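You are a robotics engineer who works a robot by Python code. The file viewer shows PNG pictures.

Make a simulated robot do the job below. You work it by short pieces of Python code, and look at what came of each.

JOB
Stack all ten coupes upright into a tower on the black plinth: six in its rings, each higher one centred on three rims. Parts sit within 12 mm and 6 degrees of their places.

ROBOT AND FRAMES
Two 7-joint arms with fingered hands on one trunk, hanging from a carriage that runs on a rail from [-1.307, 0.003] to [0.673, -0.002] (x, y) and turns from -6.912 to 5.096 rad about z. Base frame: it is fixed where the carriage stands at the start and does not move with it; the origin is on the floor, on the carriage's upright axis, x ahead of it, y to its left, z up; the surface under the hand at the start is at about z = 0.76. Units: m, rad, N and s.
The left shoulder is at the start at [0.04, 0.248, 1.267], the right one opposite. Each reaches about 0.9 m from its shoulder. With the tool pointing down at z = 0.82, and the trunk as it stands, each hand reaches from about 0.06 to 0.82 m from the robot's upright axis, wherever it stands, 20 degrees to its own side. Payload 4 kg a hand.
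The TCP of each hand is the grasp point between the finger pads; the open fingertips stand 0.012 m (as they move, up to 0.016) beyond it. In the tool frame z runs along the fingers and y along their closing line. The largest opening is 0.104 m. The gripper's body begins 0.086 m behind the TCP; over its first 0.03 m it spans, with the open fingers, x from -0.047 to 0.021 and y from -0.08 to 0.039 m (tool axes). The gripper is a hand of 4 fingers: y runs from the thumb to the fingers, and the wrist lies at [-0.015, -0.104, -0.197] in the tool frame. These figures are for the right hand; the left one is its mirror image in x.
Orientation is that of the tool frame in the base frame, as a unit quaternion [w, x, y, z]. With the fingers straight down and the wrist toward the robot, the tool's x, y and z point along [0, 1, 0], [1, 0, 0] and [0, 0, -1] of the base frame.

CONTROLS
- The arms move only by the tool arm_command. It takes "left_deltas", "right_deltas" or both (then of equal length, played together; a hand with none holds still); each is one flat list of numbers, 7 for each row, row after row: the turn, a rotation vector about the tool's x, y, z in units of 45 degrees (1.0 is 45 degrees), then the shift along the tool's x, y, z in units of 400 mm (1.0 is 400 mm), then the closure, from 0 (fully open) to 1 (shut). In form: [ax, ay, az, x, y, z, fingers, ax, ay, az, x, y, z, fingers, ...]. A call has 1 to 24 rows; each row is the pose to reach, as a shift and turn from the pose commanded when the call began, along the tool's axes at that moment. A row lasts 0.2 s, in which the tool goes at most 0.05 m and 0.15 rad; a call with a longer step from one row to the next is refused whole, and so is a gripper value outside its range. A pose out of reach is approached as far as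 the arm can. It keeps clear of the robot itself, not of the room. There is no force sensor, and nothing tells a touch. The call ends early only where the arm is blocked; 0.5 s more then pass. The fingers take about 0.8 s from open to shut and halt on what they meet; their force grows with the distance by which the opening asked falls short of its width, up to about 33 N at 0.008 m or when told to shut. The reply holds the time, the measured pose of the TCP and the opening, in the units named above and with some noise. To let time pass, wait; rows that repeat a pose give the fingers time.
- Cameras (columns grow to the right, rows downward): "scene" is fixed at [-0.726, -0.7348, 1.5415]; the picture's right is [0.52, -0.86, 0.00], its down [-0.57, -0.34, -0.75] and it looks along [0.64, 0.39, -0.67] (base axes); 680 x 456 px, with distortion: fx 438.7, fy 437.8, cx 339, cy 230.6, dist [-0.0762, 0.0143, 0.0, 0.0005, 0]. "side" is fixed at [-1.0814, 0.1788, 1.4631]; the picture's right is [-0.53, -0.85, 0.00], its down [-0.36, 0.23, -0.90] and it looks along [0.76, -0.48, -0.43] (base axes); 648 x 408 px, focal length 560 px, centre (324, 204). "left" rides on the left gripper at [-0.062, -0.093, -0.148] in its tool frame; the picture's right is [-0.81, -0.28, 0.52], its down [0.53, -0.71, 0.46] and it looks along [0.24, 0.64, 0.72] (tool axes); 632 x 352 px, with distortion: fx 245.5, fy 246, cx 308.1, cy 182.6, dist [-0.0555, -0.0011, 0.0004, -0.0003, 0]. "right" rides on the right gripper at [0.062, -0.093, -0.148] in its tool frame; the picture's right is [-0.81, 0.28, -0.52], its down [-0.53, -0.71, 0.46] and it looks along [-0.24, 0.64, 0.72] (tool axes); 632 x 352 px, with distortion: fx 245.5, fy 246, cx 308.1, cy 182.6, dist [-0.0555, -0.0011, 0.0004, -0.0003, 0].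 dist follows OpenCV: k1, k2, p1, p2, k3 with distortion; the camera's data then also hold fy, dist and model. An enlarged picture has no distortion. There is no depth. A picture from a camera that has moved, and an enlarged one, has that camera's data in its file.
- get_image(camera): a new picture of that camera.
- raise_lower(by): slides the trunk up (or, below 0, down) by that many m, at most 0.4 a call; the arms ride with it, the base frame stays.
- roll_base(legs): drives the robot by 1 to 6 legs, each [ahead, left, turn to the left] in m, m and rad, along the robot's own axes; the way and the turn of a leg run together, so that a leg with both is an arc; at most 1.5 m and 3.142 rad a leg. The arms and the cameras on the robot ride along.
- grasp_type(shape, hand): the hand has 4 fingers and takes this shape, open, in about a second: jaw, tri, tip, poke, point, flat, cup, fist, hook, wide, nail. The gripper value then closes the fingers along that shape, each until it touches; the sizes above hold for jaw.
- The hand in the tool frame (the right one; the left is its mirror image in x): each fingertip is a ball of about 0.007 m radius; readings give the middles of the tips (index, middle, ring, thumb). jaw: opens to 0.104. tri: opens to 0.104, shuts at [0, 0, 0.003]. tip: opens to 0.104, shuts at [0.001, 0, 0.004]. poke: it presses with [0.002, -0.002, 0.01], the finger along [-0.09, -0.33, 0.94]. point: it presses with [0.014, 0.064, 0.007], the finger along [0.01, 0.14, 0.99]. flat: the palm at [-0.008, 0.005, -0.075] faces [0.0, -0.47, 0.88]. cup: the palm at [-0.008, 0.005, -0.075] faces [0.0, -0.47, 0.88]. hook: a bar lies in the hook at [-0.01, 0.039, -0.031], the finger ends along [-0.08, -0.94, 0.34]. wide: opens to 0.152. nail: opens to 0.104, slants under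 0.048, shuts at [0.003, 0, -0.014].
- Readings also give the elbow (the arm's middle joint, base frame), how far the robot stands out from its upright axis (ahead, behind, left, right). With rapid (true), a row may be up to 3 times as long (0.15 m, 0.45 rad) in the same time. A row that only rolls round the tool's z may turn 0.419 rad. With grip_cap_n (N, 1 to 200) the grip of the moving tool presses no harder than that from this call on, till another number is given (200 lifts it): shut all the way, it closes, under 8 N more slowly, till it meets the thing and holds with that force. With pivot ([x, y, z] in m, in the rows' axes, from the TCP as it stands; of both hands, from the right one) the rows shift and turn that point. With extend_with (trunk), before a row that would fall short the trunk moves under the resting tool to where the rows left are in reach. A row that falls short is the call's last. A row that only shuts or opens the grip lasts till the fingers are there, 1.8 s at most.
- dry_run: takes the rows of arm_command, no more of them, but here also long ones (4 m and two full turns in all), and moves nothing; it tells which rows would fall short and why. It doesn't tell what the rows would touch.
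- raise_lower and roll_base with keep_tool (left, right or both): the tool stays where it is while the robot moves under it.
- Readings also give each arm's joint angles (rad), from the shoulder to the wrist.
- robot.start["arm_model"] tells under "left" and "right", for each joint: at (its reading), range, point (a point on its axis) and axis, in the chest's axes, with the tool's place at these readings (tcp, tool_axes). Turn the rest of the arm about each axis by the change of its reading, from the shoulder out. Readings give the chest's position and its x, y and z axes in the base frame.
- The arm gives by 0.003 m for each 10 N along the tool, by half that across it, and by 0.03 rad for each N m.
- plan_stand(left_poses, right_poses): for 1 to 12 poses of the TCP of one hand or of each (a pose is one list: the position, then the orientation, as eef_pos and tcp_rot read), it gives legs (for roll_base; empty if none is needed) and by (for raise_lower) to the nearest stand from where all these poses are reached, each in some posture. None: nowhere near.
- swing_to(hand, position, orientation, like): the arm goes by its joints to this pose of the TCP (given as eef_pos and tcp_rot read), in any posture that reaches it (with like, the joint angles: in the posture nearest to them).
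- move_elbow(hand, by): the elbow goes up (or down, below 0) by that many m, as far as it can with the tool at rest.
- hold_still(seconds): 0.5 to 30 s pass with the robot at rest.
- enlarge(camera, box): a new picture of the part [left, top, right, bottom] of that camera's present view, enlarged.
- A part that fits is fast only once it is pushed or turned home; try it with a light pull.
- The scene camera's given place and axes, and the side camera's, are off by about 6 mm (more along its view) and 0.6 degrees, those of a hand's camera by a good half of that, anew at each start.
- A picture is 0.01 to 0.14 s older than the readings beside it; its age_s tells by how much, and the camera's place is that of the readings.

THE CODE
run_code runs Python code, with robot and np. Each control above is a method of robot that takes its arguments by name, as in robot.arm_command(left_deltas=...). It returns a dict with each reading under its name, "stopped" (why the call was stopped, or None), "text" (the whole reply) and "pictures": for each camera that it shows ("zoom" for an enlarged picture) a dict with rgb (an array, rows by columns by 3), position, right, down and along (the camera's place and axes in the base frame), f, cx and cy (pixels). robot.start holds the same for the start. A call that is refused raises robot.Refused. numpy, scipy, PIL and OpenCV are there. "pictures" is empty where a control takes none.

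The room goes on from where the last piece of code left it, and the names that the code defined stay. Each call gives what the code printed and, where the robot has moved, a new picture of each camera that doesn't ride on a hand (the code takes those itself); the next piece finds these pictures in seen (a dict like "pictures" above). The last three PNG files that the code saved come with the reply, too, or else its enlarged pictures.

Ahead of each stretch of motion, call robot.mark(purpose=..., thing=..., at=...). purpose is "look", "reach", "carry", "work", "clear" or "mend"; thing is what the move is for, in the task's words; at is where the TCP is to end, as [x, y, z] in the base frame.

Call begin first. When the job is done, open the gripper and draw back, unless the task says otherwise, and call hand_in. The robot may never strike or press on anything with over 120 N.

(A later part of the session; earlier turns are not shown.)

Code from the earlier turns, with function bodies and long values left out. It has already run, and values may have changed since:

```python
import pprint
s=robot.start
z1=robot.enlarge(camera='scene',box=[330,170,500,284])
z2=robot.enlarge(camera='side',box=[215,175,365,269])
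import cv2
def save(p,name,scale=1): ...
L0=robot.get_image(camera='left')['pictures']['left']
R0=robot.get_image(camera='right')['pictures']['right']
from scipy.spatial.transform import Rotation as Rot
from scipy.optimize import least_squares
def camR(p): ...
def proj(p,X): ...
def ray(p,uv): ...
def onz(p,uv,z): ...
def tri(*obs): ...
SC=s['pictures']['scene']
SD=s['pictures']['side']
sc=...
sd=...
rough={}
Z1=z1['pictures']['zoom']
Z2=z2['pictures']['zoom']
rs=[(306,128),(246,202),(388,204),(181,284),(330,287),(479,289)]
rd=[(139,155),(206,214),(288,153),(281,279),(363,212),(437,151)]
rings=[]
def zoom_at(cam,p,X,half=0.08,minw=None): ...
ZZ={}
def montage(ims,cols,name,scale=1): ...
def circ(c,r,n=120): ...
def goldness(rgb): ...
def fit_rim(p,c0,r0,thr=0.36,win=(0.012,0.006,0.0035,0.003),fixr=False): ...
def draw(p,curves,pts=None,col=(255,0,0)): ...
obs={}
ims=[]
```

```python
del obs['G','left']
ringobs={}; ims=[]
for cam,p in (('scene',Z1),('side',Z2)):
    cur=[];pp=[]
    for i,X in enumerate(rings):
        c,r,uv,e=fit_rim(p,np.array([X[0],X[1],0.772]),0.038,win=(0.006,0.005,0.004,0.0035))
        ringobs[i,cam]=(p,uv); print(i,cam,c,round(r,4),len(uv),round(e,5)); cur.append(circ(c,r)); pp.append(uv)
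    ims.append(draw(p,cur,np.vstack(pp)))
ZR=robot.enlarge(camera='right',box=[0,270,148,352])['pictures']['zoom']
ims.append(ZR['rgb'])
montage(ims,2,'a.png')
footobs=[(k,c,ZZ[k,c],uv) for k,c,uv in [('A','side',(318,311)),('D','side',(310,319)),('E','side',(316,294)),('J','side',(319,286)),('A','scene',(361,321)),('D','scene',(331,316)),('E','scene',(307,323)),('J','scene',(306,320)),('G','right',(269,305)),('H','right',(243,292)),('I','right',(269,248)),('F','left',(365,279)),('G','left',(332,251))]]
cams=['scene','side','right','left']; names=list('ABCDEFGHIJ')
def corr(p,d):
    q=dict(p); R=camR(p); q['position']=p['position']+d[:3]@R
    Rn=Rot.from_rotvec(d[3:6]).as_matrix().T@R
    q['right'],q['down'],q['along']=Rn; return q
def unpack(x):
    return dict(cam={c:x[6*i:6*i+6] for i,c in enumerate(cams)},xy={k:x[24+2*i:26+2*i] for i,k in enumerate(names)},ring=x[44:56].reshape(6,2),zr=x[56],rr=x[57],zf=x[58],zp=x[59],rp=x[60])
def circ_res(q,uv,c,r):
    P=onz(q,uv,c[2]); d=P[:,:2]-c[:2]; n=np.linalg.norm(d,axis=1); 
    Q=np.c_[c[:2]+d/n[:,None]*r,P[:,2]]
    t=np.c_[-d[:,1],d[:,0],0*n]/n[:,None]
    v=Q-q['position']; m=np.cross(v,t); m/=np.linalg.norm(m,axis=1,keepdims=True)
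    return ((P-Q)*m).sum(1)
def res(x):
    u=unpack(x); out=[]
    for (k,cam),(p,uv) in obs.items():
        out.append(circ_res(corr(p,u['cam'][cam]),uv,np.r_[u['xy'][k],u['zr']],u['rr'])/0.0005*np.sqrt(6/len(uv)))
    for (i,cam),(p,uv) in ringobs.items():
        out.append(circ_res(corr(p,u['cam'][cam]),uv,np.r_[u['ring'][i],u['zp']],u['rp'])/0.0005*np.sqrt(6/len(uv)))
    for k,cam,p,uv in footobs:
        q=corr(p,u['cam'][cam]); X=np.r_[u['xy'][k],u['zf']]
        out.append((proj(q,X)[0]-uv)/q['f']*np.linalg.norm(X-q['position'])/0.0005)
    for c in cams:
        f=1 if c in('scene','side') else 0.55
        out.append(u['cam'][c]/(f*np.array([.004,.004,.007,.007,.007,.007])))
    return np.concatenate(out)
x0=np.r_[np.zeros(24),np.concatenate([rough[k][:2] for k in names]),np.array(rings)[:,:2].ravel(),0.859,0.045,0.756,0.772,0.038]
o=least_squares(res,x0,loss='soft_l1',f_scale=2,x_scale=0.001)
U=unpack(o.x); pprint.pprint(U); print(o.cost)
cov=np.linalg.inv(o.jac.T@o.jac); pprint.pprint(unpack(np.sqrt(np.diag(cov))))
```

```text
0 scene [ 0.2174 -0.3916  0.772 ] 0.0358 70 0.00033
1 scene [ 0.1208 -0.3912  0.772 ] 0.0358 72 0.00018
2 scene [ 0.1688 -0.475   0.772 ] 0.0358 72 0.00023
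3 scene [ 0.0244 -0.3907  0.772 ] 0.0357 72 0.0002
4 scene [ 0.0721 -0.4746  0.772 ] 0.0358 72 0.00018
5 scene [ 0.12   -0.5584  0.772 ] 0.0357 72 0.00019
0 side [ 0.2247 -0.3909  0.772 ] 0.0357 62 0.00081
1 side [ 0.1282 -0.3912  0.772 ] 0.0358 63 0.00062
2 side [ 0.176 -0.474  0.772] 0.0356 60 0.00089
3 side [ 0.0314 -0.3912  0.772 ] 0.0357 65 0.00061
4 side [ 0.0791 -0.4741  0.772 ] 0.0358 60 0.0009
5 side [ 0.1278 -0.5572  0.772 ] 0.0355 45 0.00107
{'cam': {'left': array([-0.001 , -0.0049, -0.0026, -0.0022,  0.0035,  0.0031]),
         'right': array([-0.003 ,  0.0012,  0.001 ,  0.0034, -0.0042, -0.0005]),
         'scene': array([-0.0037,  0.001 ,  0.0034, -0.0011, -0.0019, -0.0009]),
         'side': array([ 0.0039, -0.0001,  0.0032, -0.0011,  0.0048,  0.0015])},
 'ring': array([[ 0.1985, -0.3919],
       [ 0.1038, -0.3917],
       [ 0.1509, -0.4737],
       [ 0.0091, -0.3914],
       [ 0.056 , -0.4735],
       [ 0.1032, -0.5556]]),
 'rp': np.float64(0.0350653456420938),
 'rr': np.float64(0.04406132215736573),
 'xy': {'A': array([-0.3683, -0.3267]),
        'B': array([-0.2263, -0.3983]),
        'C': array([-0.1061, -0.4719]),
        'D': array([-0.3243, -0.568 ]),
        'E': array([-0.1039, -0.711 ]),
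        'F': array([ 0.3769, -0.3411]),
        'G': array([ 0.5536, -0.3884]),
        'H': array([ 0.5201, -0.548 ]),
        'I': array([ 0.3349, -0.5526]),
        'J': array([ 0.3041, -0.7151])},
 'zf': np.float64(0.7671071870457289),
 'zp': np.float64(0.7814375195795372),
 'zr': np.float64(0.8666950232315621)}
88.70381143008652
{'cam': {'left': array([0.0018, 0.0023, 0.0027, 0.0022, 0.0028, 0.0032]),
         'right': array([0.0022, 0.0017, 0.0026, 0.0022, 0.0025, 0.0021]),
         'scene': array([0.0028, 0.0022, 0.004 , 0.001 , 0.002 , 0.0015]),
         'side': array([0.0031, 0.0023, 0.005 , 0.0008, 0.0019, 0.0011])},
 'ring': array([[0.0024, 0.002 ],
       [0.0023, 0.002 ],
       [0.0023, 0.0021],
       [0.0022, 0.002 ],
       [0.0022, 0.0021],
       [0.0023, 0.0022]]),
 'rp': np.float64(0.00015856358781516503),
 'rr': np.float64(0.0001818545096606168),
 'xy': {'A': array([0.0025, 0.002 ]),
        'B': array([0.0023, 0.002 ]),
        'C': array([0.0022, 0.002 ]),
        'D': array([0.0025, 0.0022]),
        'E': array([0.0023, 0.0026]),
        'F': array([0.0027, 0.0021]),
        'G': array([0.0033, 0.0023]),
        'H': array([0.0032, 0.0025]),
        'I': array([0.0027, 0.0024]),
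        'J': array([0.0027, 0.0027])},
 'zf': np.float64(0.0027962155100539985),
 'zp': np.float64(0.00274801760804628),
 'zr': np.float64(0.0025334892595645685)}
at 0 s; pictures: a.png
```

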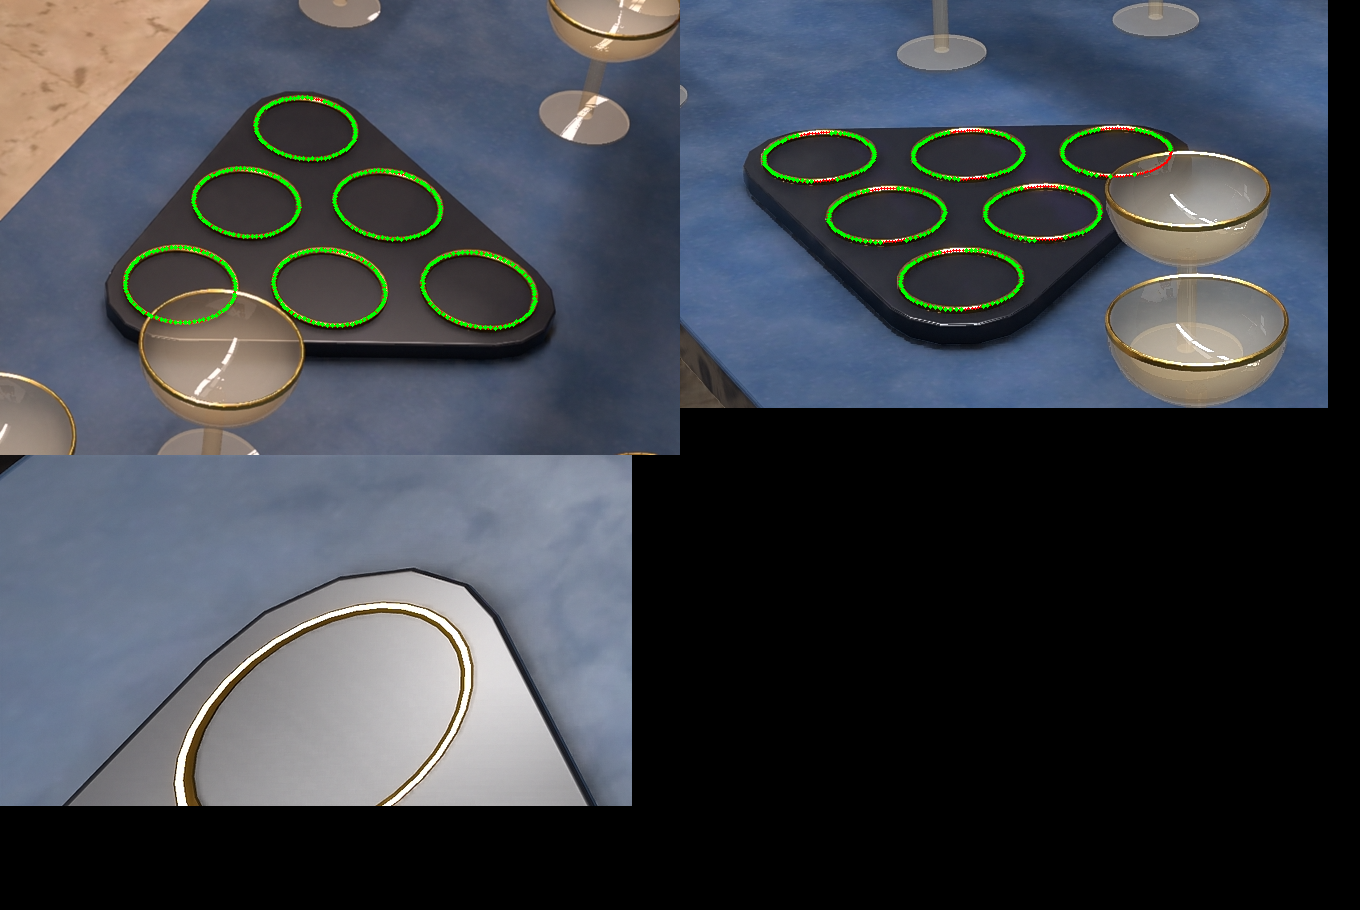

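```python
def C(p,cam): return corr(p,U['cam'][cam])
# rectified side view of a coupe: plane through the axis facing the camera
def rectify(q,xy,z0,z1,half=0.06,s=6000):
    d=np.r_[xy-q['position'][:2],0]; d/=np.linalg.norm(d); e=np.array([d[1],-d[0],0])
    a=np.arange(-half,half,1/s); z=np.arange(z1,z0,-1/s)
    A,Zg=np.meshgrid(a,z); X=np.r_[xy,0]+A[...,None]*e+Zg[...,None]*np.array([0,0,1.])
    uv=proj(q,X.reshape(-1,3)).reshape(A.shape+(2,)).astype(np.float32)
    im=cv2.remap(q['rgb'],uv[...,0],uv[...,1],cv2.INTER_CUBIC)
    for zz in np.arange(np.ceil(z0*100)/100,z1,0.01):
        v=int((z1-zz)*s); cv2.line(im,(0,v),(30,v),(255,255,0),1); cv2.putText(im,'%.2f'%zz,(32,v+4),0,0.45,(255,255,0),1)
    for aa in np.arange(-0.05,0.051,0.01):
        u=int((aa+half)*s); cv2.line(im,(u,0),(u,15),(255,255,0),1)
    return im
ims=[rectify(C(ZZ[k,'side'],'side'),U['xy'][k],0.74,0.90) for k in 'DJ']
montage(ims,2,'a.png')
zh=zoom_at('scene',SC,np.array(s['right_eef_pos'])+[0,0,0.07],0.12)
zh2=zoom_at('side',SD,np.array(s['right_eef_pos'])+[0,0,0.07],0.12)
zh3=zoom_at('scene',SC,np.array(s['left_eef_pos'])+[0,0,0.05],0.12)
def Rq(q): return Rot.from_quat([q[1],q[2],q[3],q[0]]).as_matrix()
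def tips(r,h): return np.array(r[h+'_eef_pos'])+np.array(r[h+'_fingertips'])@Rq(r[h+'_tcp_rot']).T
montage([draw(C(zh,'scene'),[tips(s,'right')]),draw(C(zh2,'side'),[tips(s,'right')]),draw(C(zh3,'scene'),[tips(s,'left')])],2,'b.png',1.2)
```

```text
at 0 s; pictures: a.png, b.png
```

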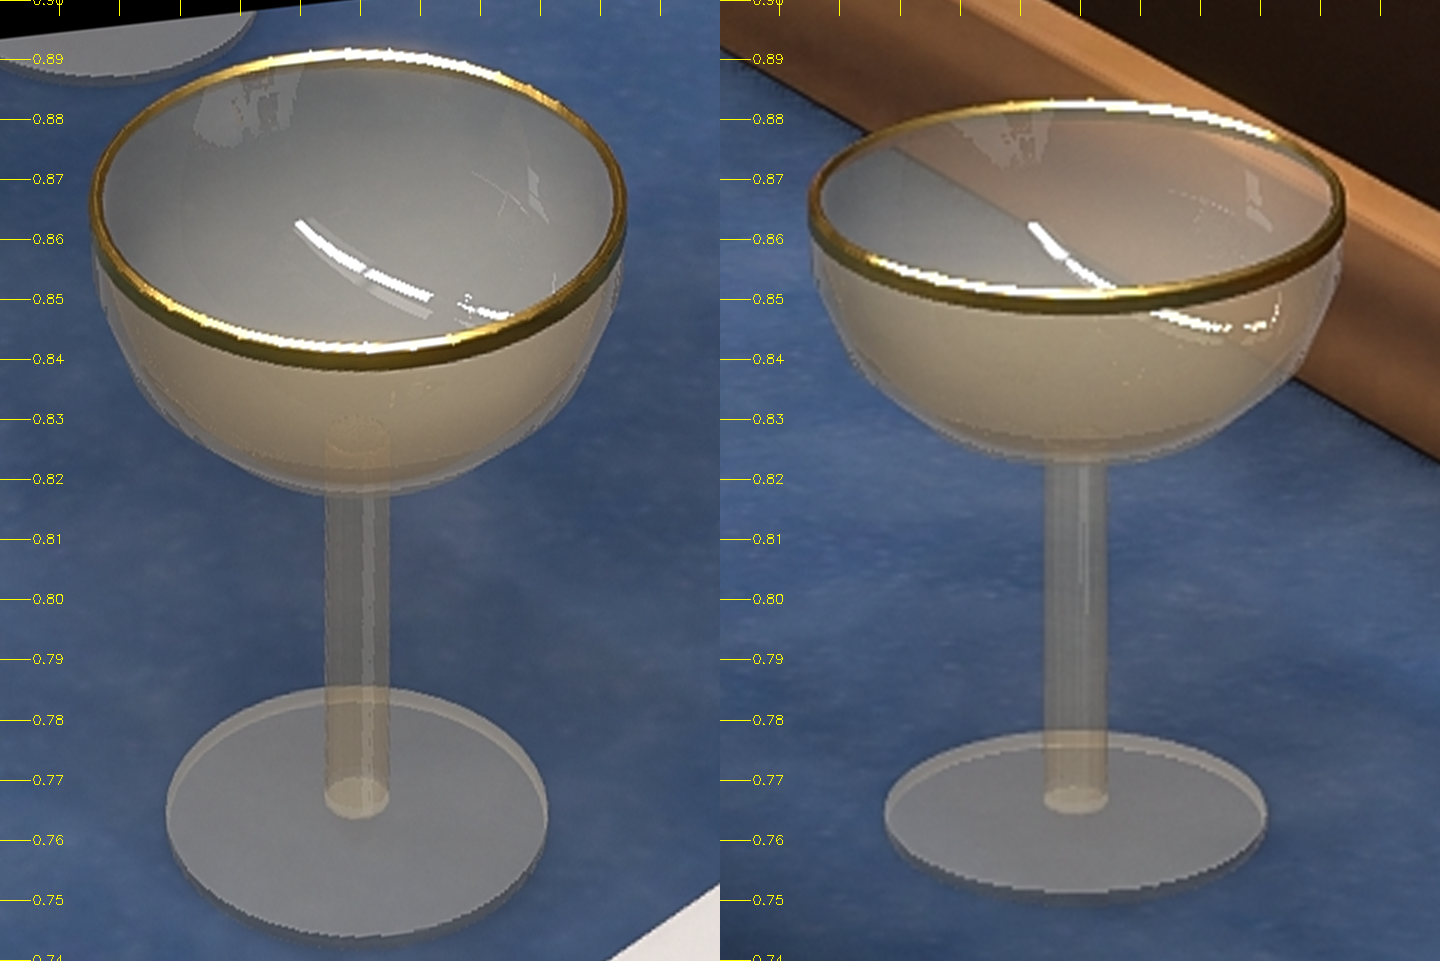

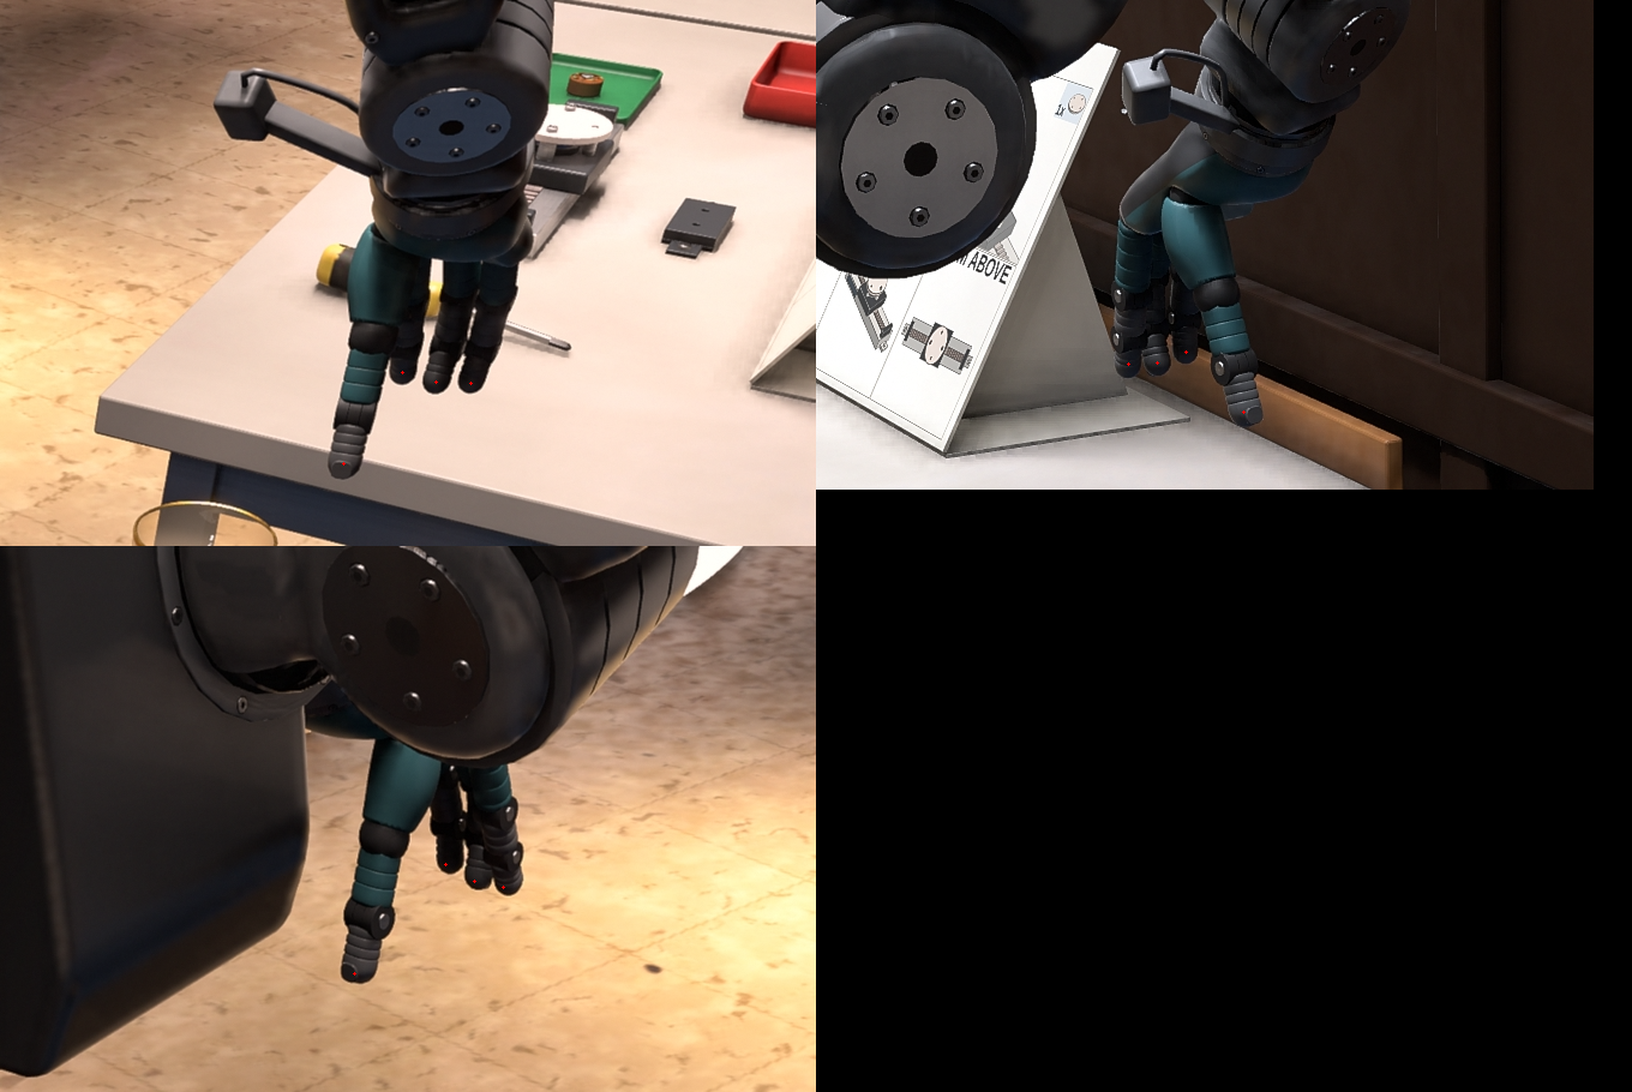

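```python
for nm,a,b in (('thumb tip',(344,464),(429,412)),('thumb dip',(356,413),(418,366)),('thumb mid',(372,338),(399,293)),('index tip',(402,372),(312,364))):
    X,e=tri((C(zh,'scene'),np.array(a)/1.2),(C(zh2,'side'),np.array(b)/1.2))
    print(nm,(X-s['right_eef_pos'])@Rq(s['right_tcp_rot']),np.round(e,4))
AM=s['arm_model']
def fk(h,q):
    m=AM[h]; R=np.eye(3); t=np.zeros(3); pts=[]
    for i in range(7):
        p=np.array(m['point'][i]); a=np.array(m['axis'][i]); a=a/np.linalg.norm(a)
        pts.append(R@p+t)
        Ri=Rot.from_rotvec(a*(q[i]-m['at'][i])).as_matrix()
        t=R@(p-Ri@p)+t; R=R@Ri
    return R@np.array(m['tcp'])+t, R@np.array(m['tool_axes']).T, np.array(pts)
def Rdown(yaw):  # yaw: heading of tool y, degrees
    a=np.radians(yaw); y=np.array([np.cos(a),np.sin(a),0]); z=np.array([0,0,-1.]); return np.c_[np.cross(y,z),y,z]
def quat(R):
    q=Rot.from_matrix(R).as_quat(); return [float(q[3]),float(q[0]),float(q[1]),float(q[2])]
def Rz(a): return Rot.from_rotvec([0,0,a]).as_matrix()
def ik(h,P,R,chest,head,q0=None,j2=None,n=1):
    rg=np.array(AM[h]['range']); mid=rg.mean(1); half=(rg[:,1]-rg[:,0])/2
    Pc=Rz(head).T@(np.array(P)-chest); Rc=Rz(head).T@R
    def f(q):
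        p,r,_=fk(h,q)
        return np.r_[(p-Pc)*100,Rot.from_matrix(r.T@Rc).as_rotvec()*30,0.3*((q-mid)/half)**2*np.sign(q-mid),0 if j2 is None else (q[1]-j2)]
    outs=[]; rs_=np.random.RandomState(0)
    for i in range(n):
        x0=q0 if (q0 is not None and i==0) else mid+half*rs_.uniform(-.7,.7,7)
        o=least_squares(f,np.clip(x0,rg[:,0]+1e-3,rg[:,1]-1e-3),bounds=(rg[:,0],rg[:,1]))
        outs.append((o.cost,o.x,np.linalg.norm(o.fun[:3])/100))
    outs.sort(key=lambda a:a[0]); c,q,e=outs[0]
    return q,e,Rz(head)@fk(h,q)[2][3]+chest
chest=np.array([0.1,0,1.33]); head=-np.pi/2
RG=U['ring']
T={'T1':RG[[5,2,4]].mean(0),'T2':RG[[0,1,2]].mean(0),'T3':RG[[1,3,4]].mean(0),'top':RG.mean(0)}
for h,items in (('left',[(k,U['xy'][k],0.865,-90) for k in 'FGHIJ']+[('r5',RG[5],0.88,-110),('r4',RG[4],0.88,-120),('r3',RG[3],0.88,-120),('T1',T['T1'],0.985,-110),('T3',T['T3'],0.985,-120)]),('right',[(k,U['xy'][k],0.865,-90) for k in 'ABCDE']+[('r2',RG[2],0.88,-60),('r1',RG[1],0.88,0),('r0',RG[0],0.88,-60),('T2',T['T2'],0.985,-60),('top',T['top'],1.09,-60)])):
    q=None
    for k,xy,z,yaw in items:
        q,e,el=ik(h,np.r_[xy,z],Rdown(yaw),chest,head,q,n=6 if q is None else 2)
        print(h,k,q.round(2),round(e,4),el.round(3))
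```

```text
thumb tip [-0.0004 -0.0589  0.0021] [0.0001 0.0001]
thumb dip [ 0.001  -0.0517 -0.0195] [0.0006 0.0006]
thumb mid [ 0.0039 -0.0416 -0.0523] [0.0003 0.0003]
index tip [0.006  0.0568 0.0019] [0.0001 0.0001]
left F [ 0.05  1.31 -0.95  2.29  0.01 -0.94  1.41] 0.0 [ 0.655 -0.064  1.222]
left G [ 0.18  1.59 -1.02  1.98  0.23 -0.4   1.37] 0.0 [ 0.673 -0.059  1.314]
left H [ 0.37  1.08 -0.75  1.58  0.75 -0.69  0.55] 0.0 [ 0.625 -0.123  1.179]
left I [ 0.45  0.77 -0.86  1.72  0.36 -1.01  0.86] 0.0 [ 0.557 -0.167  1.114]
left J [ 0.88  0.37 -1.    0.94  0.55 -0.83  0.6 ] 0.0 [ 0.442 -0.29   1.143]
left r5 [ 0.72  0.37 -1.17  1.53  0.36 -1.06  0.77] 0.0 [ 0.438 -0.256  1.103]
left r4 [ 0.63  0.36 -1.21  1.72  0.3  -1.11  0.73] 0.0 [ 0.437 -0.233  1.082]
left r3 [ 0.48  0.27 -1.25  1.84  0.09 -1.26  0.81] 0.0 [ 0.408 -0.198  1.051]
left T1 [ 0.93  0.52 -1.3   1.91  0.5  -1.3   0.98] 0.0 [ 0.483 -0.284  1.16 ]
left T3 [ 0.89  0.47 -1.37  2.06  0.45 -1.35  0.98] 0.0 [ 0.468 -0.28   1.145]
right A [ 0.3   1.72 -1.3   2.06 -0.22 -0.36  1.82] 0.0 [-0.473 -0.042  1.352]
right B [ 0.13  1.33 -0.88  2.14  0.21 -0.79  1.26] 0.0 [-0.457 -0.072  1.232]
right C [ 0.28  0.83 -0.86  1.98  0.21 -1.11  1.01] 0.0 [-0.373 -0.125  1.11 ]
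right D [ 0.41  1.02 -0.74  1.5   0.79 -0.7   0.47] 0.0 [-0.415 -0.136  1.168]
right E [ 0.86  0.38 -1.    0.97  0.54 -0.84  0.61] 0.0 [-0.246 -0.287  1.141]
right r2 [ 0.64  0.35 -1.22  1.7   0.29 -1.12  0.74] 0.0 [-0.231 -0.236  1.083]
right r1 [ 0.64  0.57 -1.19  1.8   1.15 -0.99 -0.6 ] 0.0 [-0.3   -0.222  1.106]
right r0 [ 0.49  0.25 -1.26  1.82  0.09 -1.26  0.82] 0.0 [-0.202 -0.201  1.052]
right T2 [ 0.9   0.45 -1.38  2.05  0.45 -1.35  0.99] 0.0 [-0.261 -0.284  1.145]
right top [ 1.31  0.61 -1.45  2.15  0.83 -1.31  1.04] 0.0 [-0.31  -0.314  1.261]
at 0 s; pictures: none, as the robot has not moved
```

```python
def show(r,keys=('left','right')):
    print('t',r.get('time'),'stopped',r['stopped'])
    for h in keys: print(h,r[h+'_eef_pos'],r[h+'_tcp_rot'],'w',r[h+'_gripper_width'],'q',r[h+'_joint angles'],'elbow',r[h+'_elbow'])
    print('chest',r['chest position'])
robot.mark(purpose='reach',thing='coupe',at=[0.335,-0.553,0.865])
r=robot.raise_lower(by=0.07)
r=robot.roll_base(legs=[[0.1,0,0],[0,0,-np.pi/2]])
print(r['text'])
```

```text
time: 6.2
left_eef_pos: [0.0635, -0.3158, 1.0705]
left_tcp_rot: [0.0, 1.0, 0.003, 0.0]
left_gripper_width: 0.1036
left_shape: jaw
left_fingertips: [[-0.0058, 0.0583, 0.0032], [0.0111, 0.0594, 0.0044], [0.0278, 0.0604, 0.0001], [0.0002, -0.0595, 0.0022]]
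left_joint angles: [0.023, -0.136, -0.991, 2.318, -0.635, -1.962, 0.592]
left_elbow: [0.282, -0.0645, 1.0191]
right_eef_pos: [-0.4176, -0.3377, 1.1362]
right_tcp_rot: [0.0, 1.0, 0.003, 0.0]
right_gripper_width: 0.1041
right_shape: jaw
right_fingertips: [[0.0061, 0.0574, 0.002], [-0.0109, 0.0589, 0.004], [-0.0274, 0.0585, 0.0004], [0.0002, -0.0588, 0.002]]
right_joint angles: [0.232, 2.536, -0.958, 2.262, 0.194, 0.166, 1.873]
right_elbow: [-0.3522, -0.0004, 1.5877]
trunk travel left (down, up): [-0.459, 0.304]
robot x, y, heading: [0.1021, -0.0003, -1.565]
stands out: [0.411, 0.094, 0.312, 0.585]
chest position: [0.1005, -0.0016, 1.3369]
chest axes: [[0.0055, -1.0, -0.0001], [1.0, 0.0055, -0.0001], [0.0001, -0.0001, 1.0]]
at 6 s; pictures: scene, side
```

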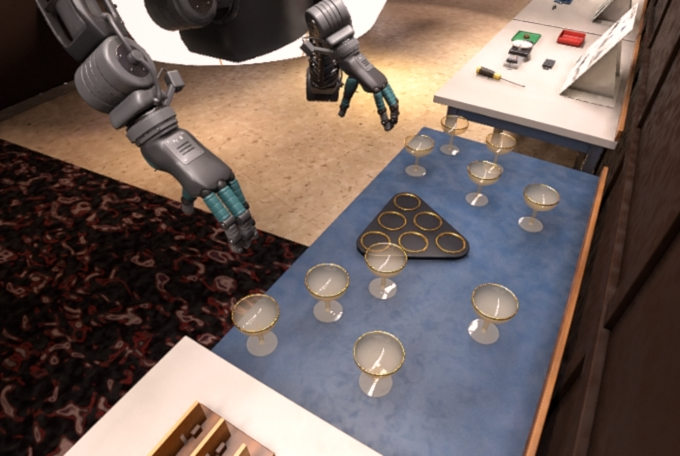

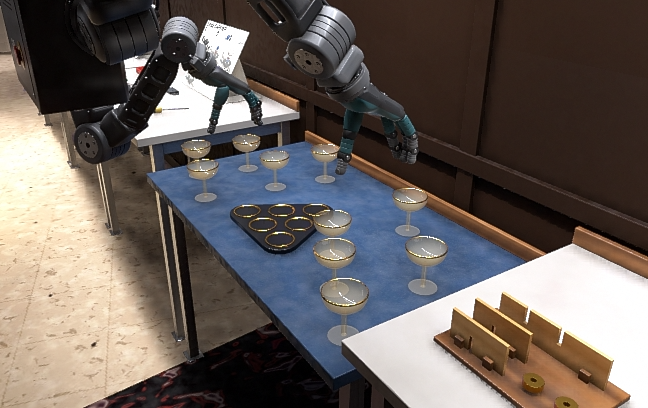

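```python
gl=robot.get_image(camera='left'); gr=robot.get_image(camera='right')
L1=gl['pictures']['left'];R1=gr['pictures']['right']
print(gl.keys())
cur=[circ(np.r_[U['xy'][k],U['zr']],U['rr'],40) for k in names]+[circ(np.r_[x,U['zp']],U['rp'],40) for x in U['ring']]
def big(p,f=2):
    q=dict(p); q['rgb']=cv2.resize(p['rgb'],None,fx=f,fy=f,interpolation=cv2.INTER_CUBIC)
    q['f']=p['f']*f; q['fy']=p.get('fy',p['f'])*f; q['cx']=(p['cx']+.5)*f-.5; q['cy']=(p['cy']+.5)*f-.5; return q
def front(p,cur): return [c for c in cur if (((c-p['position'])@p['along'])/np.linalg.norm(c-p['position'],axis=1)).min()>0.5]
save(draw(big(C(L1,'left')),front(L1,cur)),'l.png');save(draw(big(C(R1,'right')),front(R1,cur)),'r.png')
A=np.array([np.r_[(g:=robot.get_image(camera='left'))['pictures']['left']['position'],g['pictures']['left']['along']] for i in range(6)]); print(A, A.std(0))
```

```text
dict_keys(['stopped', 'text', 'taken', 'pictures'])
[[ 0.0026 -0.2232  1.2205  0.249  -0.6429 -0.7245]
 [ 0.0026 -0.2232  1.2205  0.249  -0.6429 -0.7245]
 [ 0.0026 -0.2232  1.2205  0.249  -0.6429 -0.7245]
 [ 0.0026 -0.2232  1.2205  0.249  -0.6429 -0.7245]
 [ 0.0026 -0.2232  1.2205  0.249  -0.6429 -0.7245]
 [ 0.0026 -0.2232  1.2205  0.249  -0.6429 -0.7245]] [0. 0. 0. 0. 0. 0.]
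at 6 s; pictures: l.png, r.png
```

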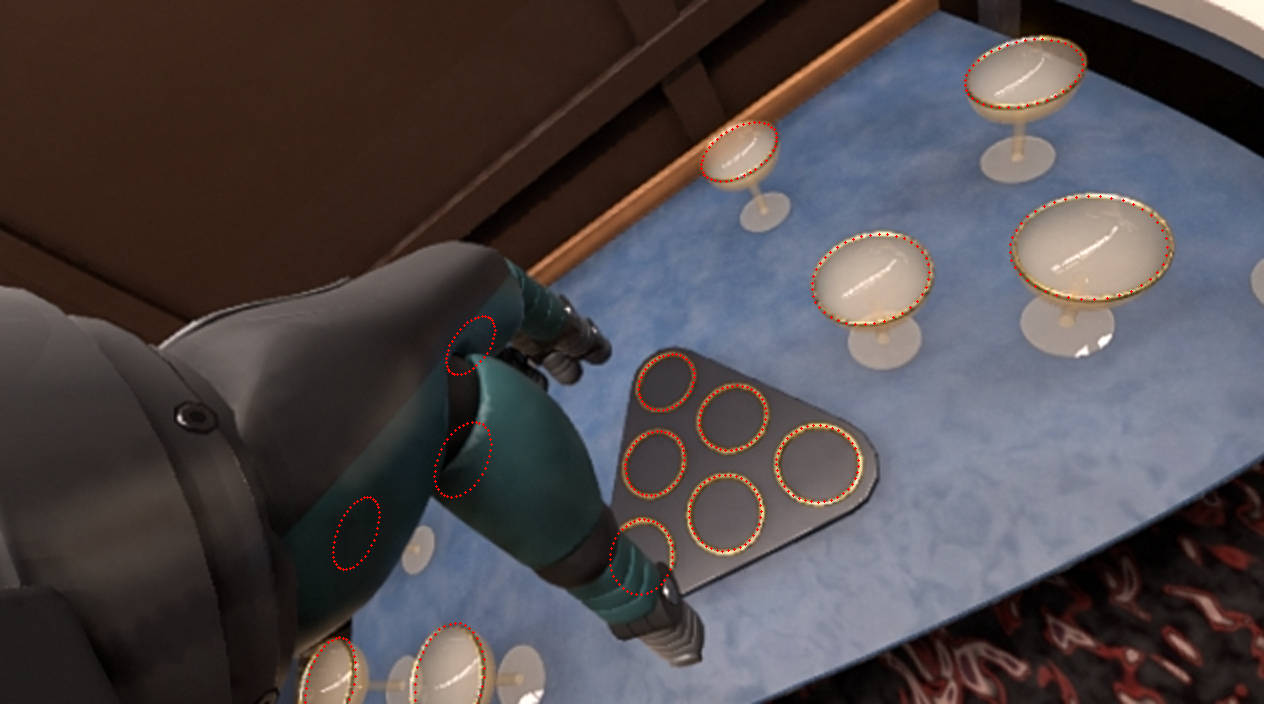

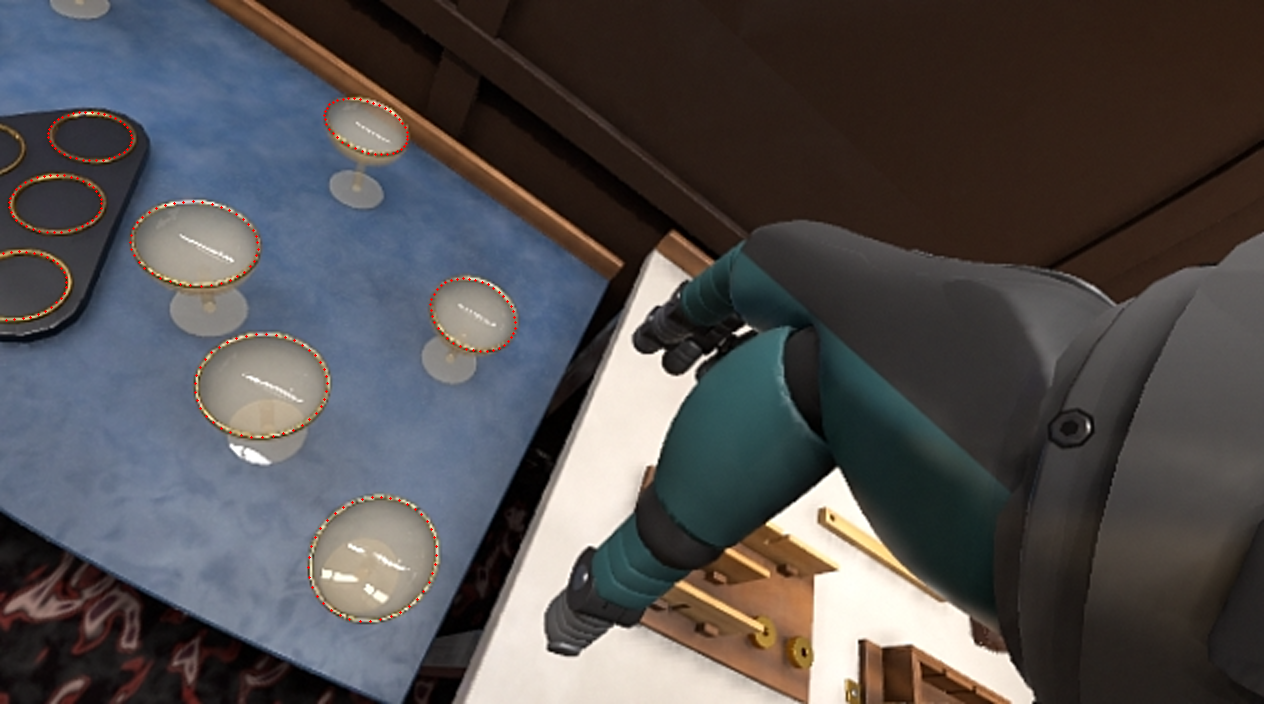

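```python
from scipy.ndimage import binary_dilation
def goldness(rgb):
    f=rgb.astype(float); R,G,B=f[...,0],f[...,1],f[...,2]
    sat=(np.minimum(R,G*1.25)-B)/(np.maximum(R,G)+25)
    hi=(R>240)&(G>225)
    return np.where(hi,1.0,sat)
def zoom_circ(cam,p,c,r,extra=None,m=1.25):
    X=circ(c,r,24)
    if extra is not None: X=np.vstack([X,extra])
    uv=proj(C(p,cam),X); H,W=p['rgb'].shape[:2]
    lo,hi=uv.min(0),uv.max(0); mid=(lo+hi)/2
    h=min(H/2,max((hi-lo)[1]/2*m,(hi-lo)[0]/2*m*H/W,H/12)); w=h*W/H
    l=int(round(np.clip(mid[0]-w,0,W-2*w))); t=int(round(np.clip(mid[1]-h,0,H-2*h)))
    return robot.enlarge(camera=cam,box=[l,t,int(min(W,l+2*w)),int(min(H,t+2*h))])['pictures']['zoom']
OBS=[]  # (kind,key,cam,view,p,uv)
for (k,cam),(p,uv) in obs.items():
    c,r_,uv2,e=fit_rim(C(p,cam),np.r_[U['xy'][k],U['zr']],U['rr'],win=(0.0015,0.004,0.0035,0.003))
    OBS.append(('rim',k,cam,cam+'0',p,uv2 if k not in 'GH' else uv))
for (i,cam),(p,uv) in ringobs.items():
    c,r_,uv2,e=fit_rim(C(p,cam),np.r_[U['ring'][i],U['zp']],U['rp'],win=(0.0015,0.004,0.0035,0.003))
    OBS.append(('ring',i,cam,cam+'0',p,uv2))
ims=[]; Z={}
for cam,p,ks,rs_ in (('left',L1,'FIJH',[0,1,2,4,5]),('right',R1,'ABCDE',[4,5])):
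    for k in ks:
        c0=np.r_[U['xy'][k],U['zr']]; z=zoom_circ(cam,p,c0,0.045,[np.r_[U['xy'][k],0.76]]); Z[k,cam]=z
        c,r_,uv,e=fit_rim(C(z,cam),c0,U['rr'],win=(0.003,0.004,0.0035,0.003)); print(cam,k,(c-c0)*1000,round(r_,4),len(uv),round(e,5))
        OBS.append(('rim',k,cam,cam+'1',z,uv)); ims.append(draw(C(z,cam),[circ(c,r_,60),np.r_[U['xy'][k],U['zf']]]))
    for i in rs_:
        c0=np.r_[U['ring'][i],U['zp']]; z=zoom_circ(cam,p,c0,0.037); Z[i,cam]=z
        c,r_,uv,e=fit_rim(C(z,cam),c0,U['rp'],win=(0.003,0.004,0.0035,0.003)); print(cam,i,(c-c0)*1000,round(r_,4),len(uv),round(e,5))
        OBS.append(('ring',i,cam,cam+'1',z,uv)); ims.append(draw(C(z,cam),[circ(c,r_,60)]))
montage(ims[:6],2,'a.png');montage(ims[6:12],2,'b.png');montage(ims[12:],2,'c.png')
```

```text
left F [2.9399 3.1258 0.    ] 0.045 47 0.00028
Traceback (most recent call last):
  File "code11", line 27, in <module>
    c,r_,uv,e=fit_rim(C(z,cam),c0,U['rr'],win=(0.003,0.004,0.0035,0.003)); print(cam,k,(c-c0)*1000,round(r_,4),len(uv),round(e,5))
              ~~~~~~~^^^^^^^^^^^^^^^^^^^^^^^^^^^^^^^^^^^^^^^^^^^^^^^^^^^^
  File "code5", line 27, in fit_rim
    o=least_squares(lambda x:np.linalg.norm(pts-x[:2],axis=1)-(r0 if fixr else x[2]),[c[0],c[1],r],loss='soft_l1',f_scale=0.0004)
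  File "code5", line 27, in <lambda>
    o=least_squares(lambda x:np.linalg.norm(pts-x[:2],axis=1)-(r0 if fixr else x[2]),[c[0],c[1],r],loss='soft_l1',f_scale=0.0004)
                                            ~~~^~~~~~
ValueError: operands could not be broadcast together with shapes (0,) (2,)
at 6 s; pictures: 047_zoom.png, 048_zoom.png
```

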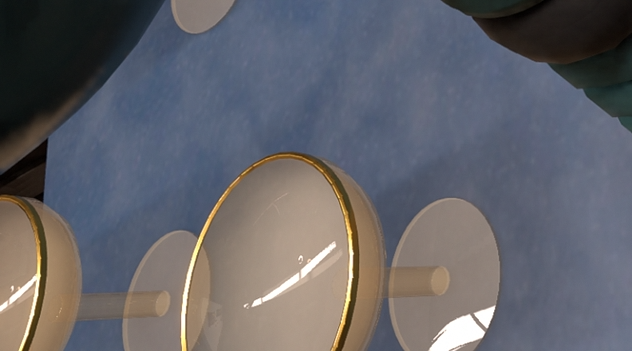

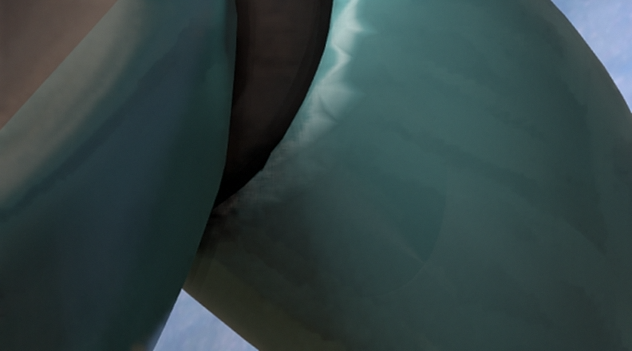

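```python
OBS=[o_ for o_ in OBS if not o_[3].endswith('1')]
ims=[]; Z={}
for cam,p,ks,rs_ in (('left',L1,'BCDEF',[1,2,3,4,5]),('right',R1,'ABCDE',[4,5])):
    for k in ks:
        c0=np.r_[U['xy'][k],U['zr']]; z=zoom_circ(cam,p,c0,0.045,[np.r_[U['xy'][k],0.76]]); Z[k,cam]=z
        c,r_,uv,e=fit_rim(C(z,cam),c0,U['rr'],win=(0.003,0.004,0.0035,0.003)); print(cam,k,(c-c0)*1000,round(r_,4),len(uv),round(e,5))
        OBS.append(('rim',k,cam,cam+'1',z,uv)); ims.append(draw(C(z,cam),[circ(c,r_,60),np.r_[U['xy'][k],U['zf']]]))
    for i in rs_:
        c0=np.r_[U['ring'][i],U['zp']]; z=zoom_circ(cam,p,c0,0.037); Z[i,cam]=z
        c,r_,uv,e=fit_rim(C(z,cam),c0,U['rp'],win=(0.003,0.004,0.0035,0.003)); print(cam,i,(c-c0)*1000,round(r_,4),len(uv),round(e,5))
        OBS.append(('ring',i,cam,cam+'1',z,uv)); ims.append(draw(C(z,cam),[circ(c,r_,60)]))
montage(ims[:6],2,'a.png');montage(ims[6:12],2,'b.png');montage(ims[12:],2,'c.png')
```

```text
left B [-1.8196  2.0302  0.    ] 0.0441 72 0.0002
left C [-1.3171  1.5289  0.    ] 0.0442 72 0.00018
left D [-1.3258  1.3636  0.    ] 0.0443 72 0.00034
left E [-0.5183  0.6961  0.    ] 0.0445 72 0.00046
left F [2.9258 3.1167 0.    ] 0.045 47 0.00028
left 1 [-0.3444  2.4018  0.    ] 0.0353 72 6e-05
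left 2 [0.094  2.0579 0.    ] 0.0353 72 7e-05
left 3 [-0.8048  2.3026  0.    ] 0.0353 72 5e-05
left 4 [-0.2613  1.9931  0.    ] 0.0353 72 5e-05
left 5 [0.159 1.625 0.   ] 0.0353 72 7e-05
right A [-1.4023 -0.3971  0.    ] 0.0439 72 7e-05
right B [-1.2272 -0.6524  0.    ] 0.0439 72 6e-05
right C [-1.3858 -0.7676  0.    ] 0.0439 72 0.00017
right D [-1.3975 -1.6343  0.    ] 0.0441 72 0.0002
right E [-1.4076 -1.4392  0.    ] 0.0443 72 0.00054
right 4 [-2.921  -0.7542  0.    ] 0.035 72 0.00013
right 5 [-3.4138 -0.4489  0.    ] 0.035 72 0.00013
at 6 s; pictures: a.png, b.png, c.png
```

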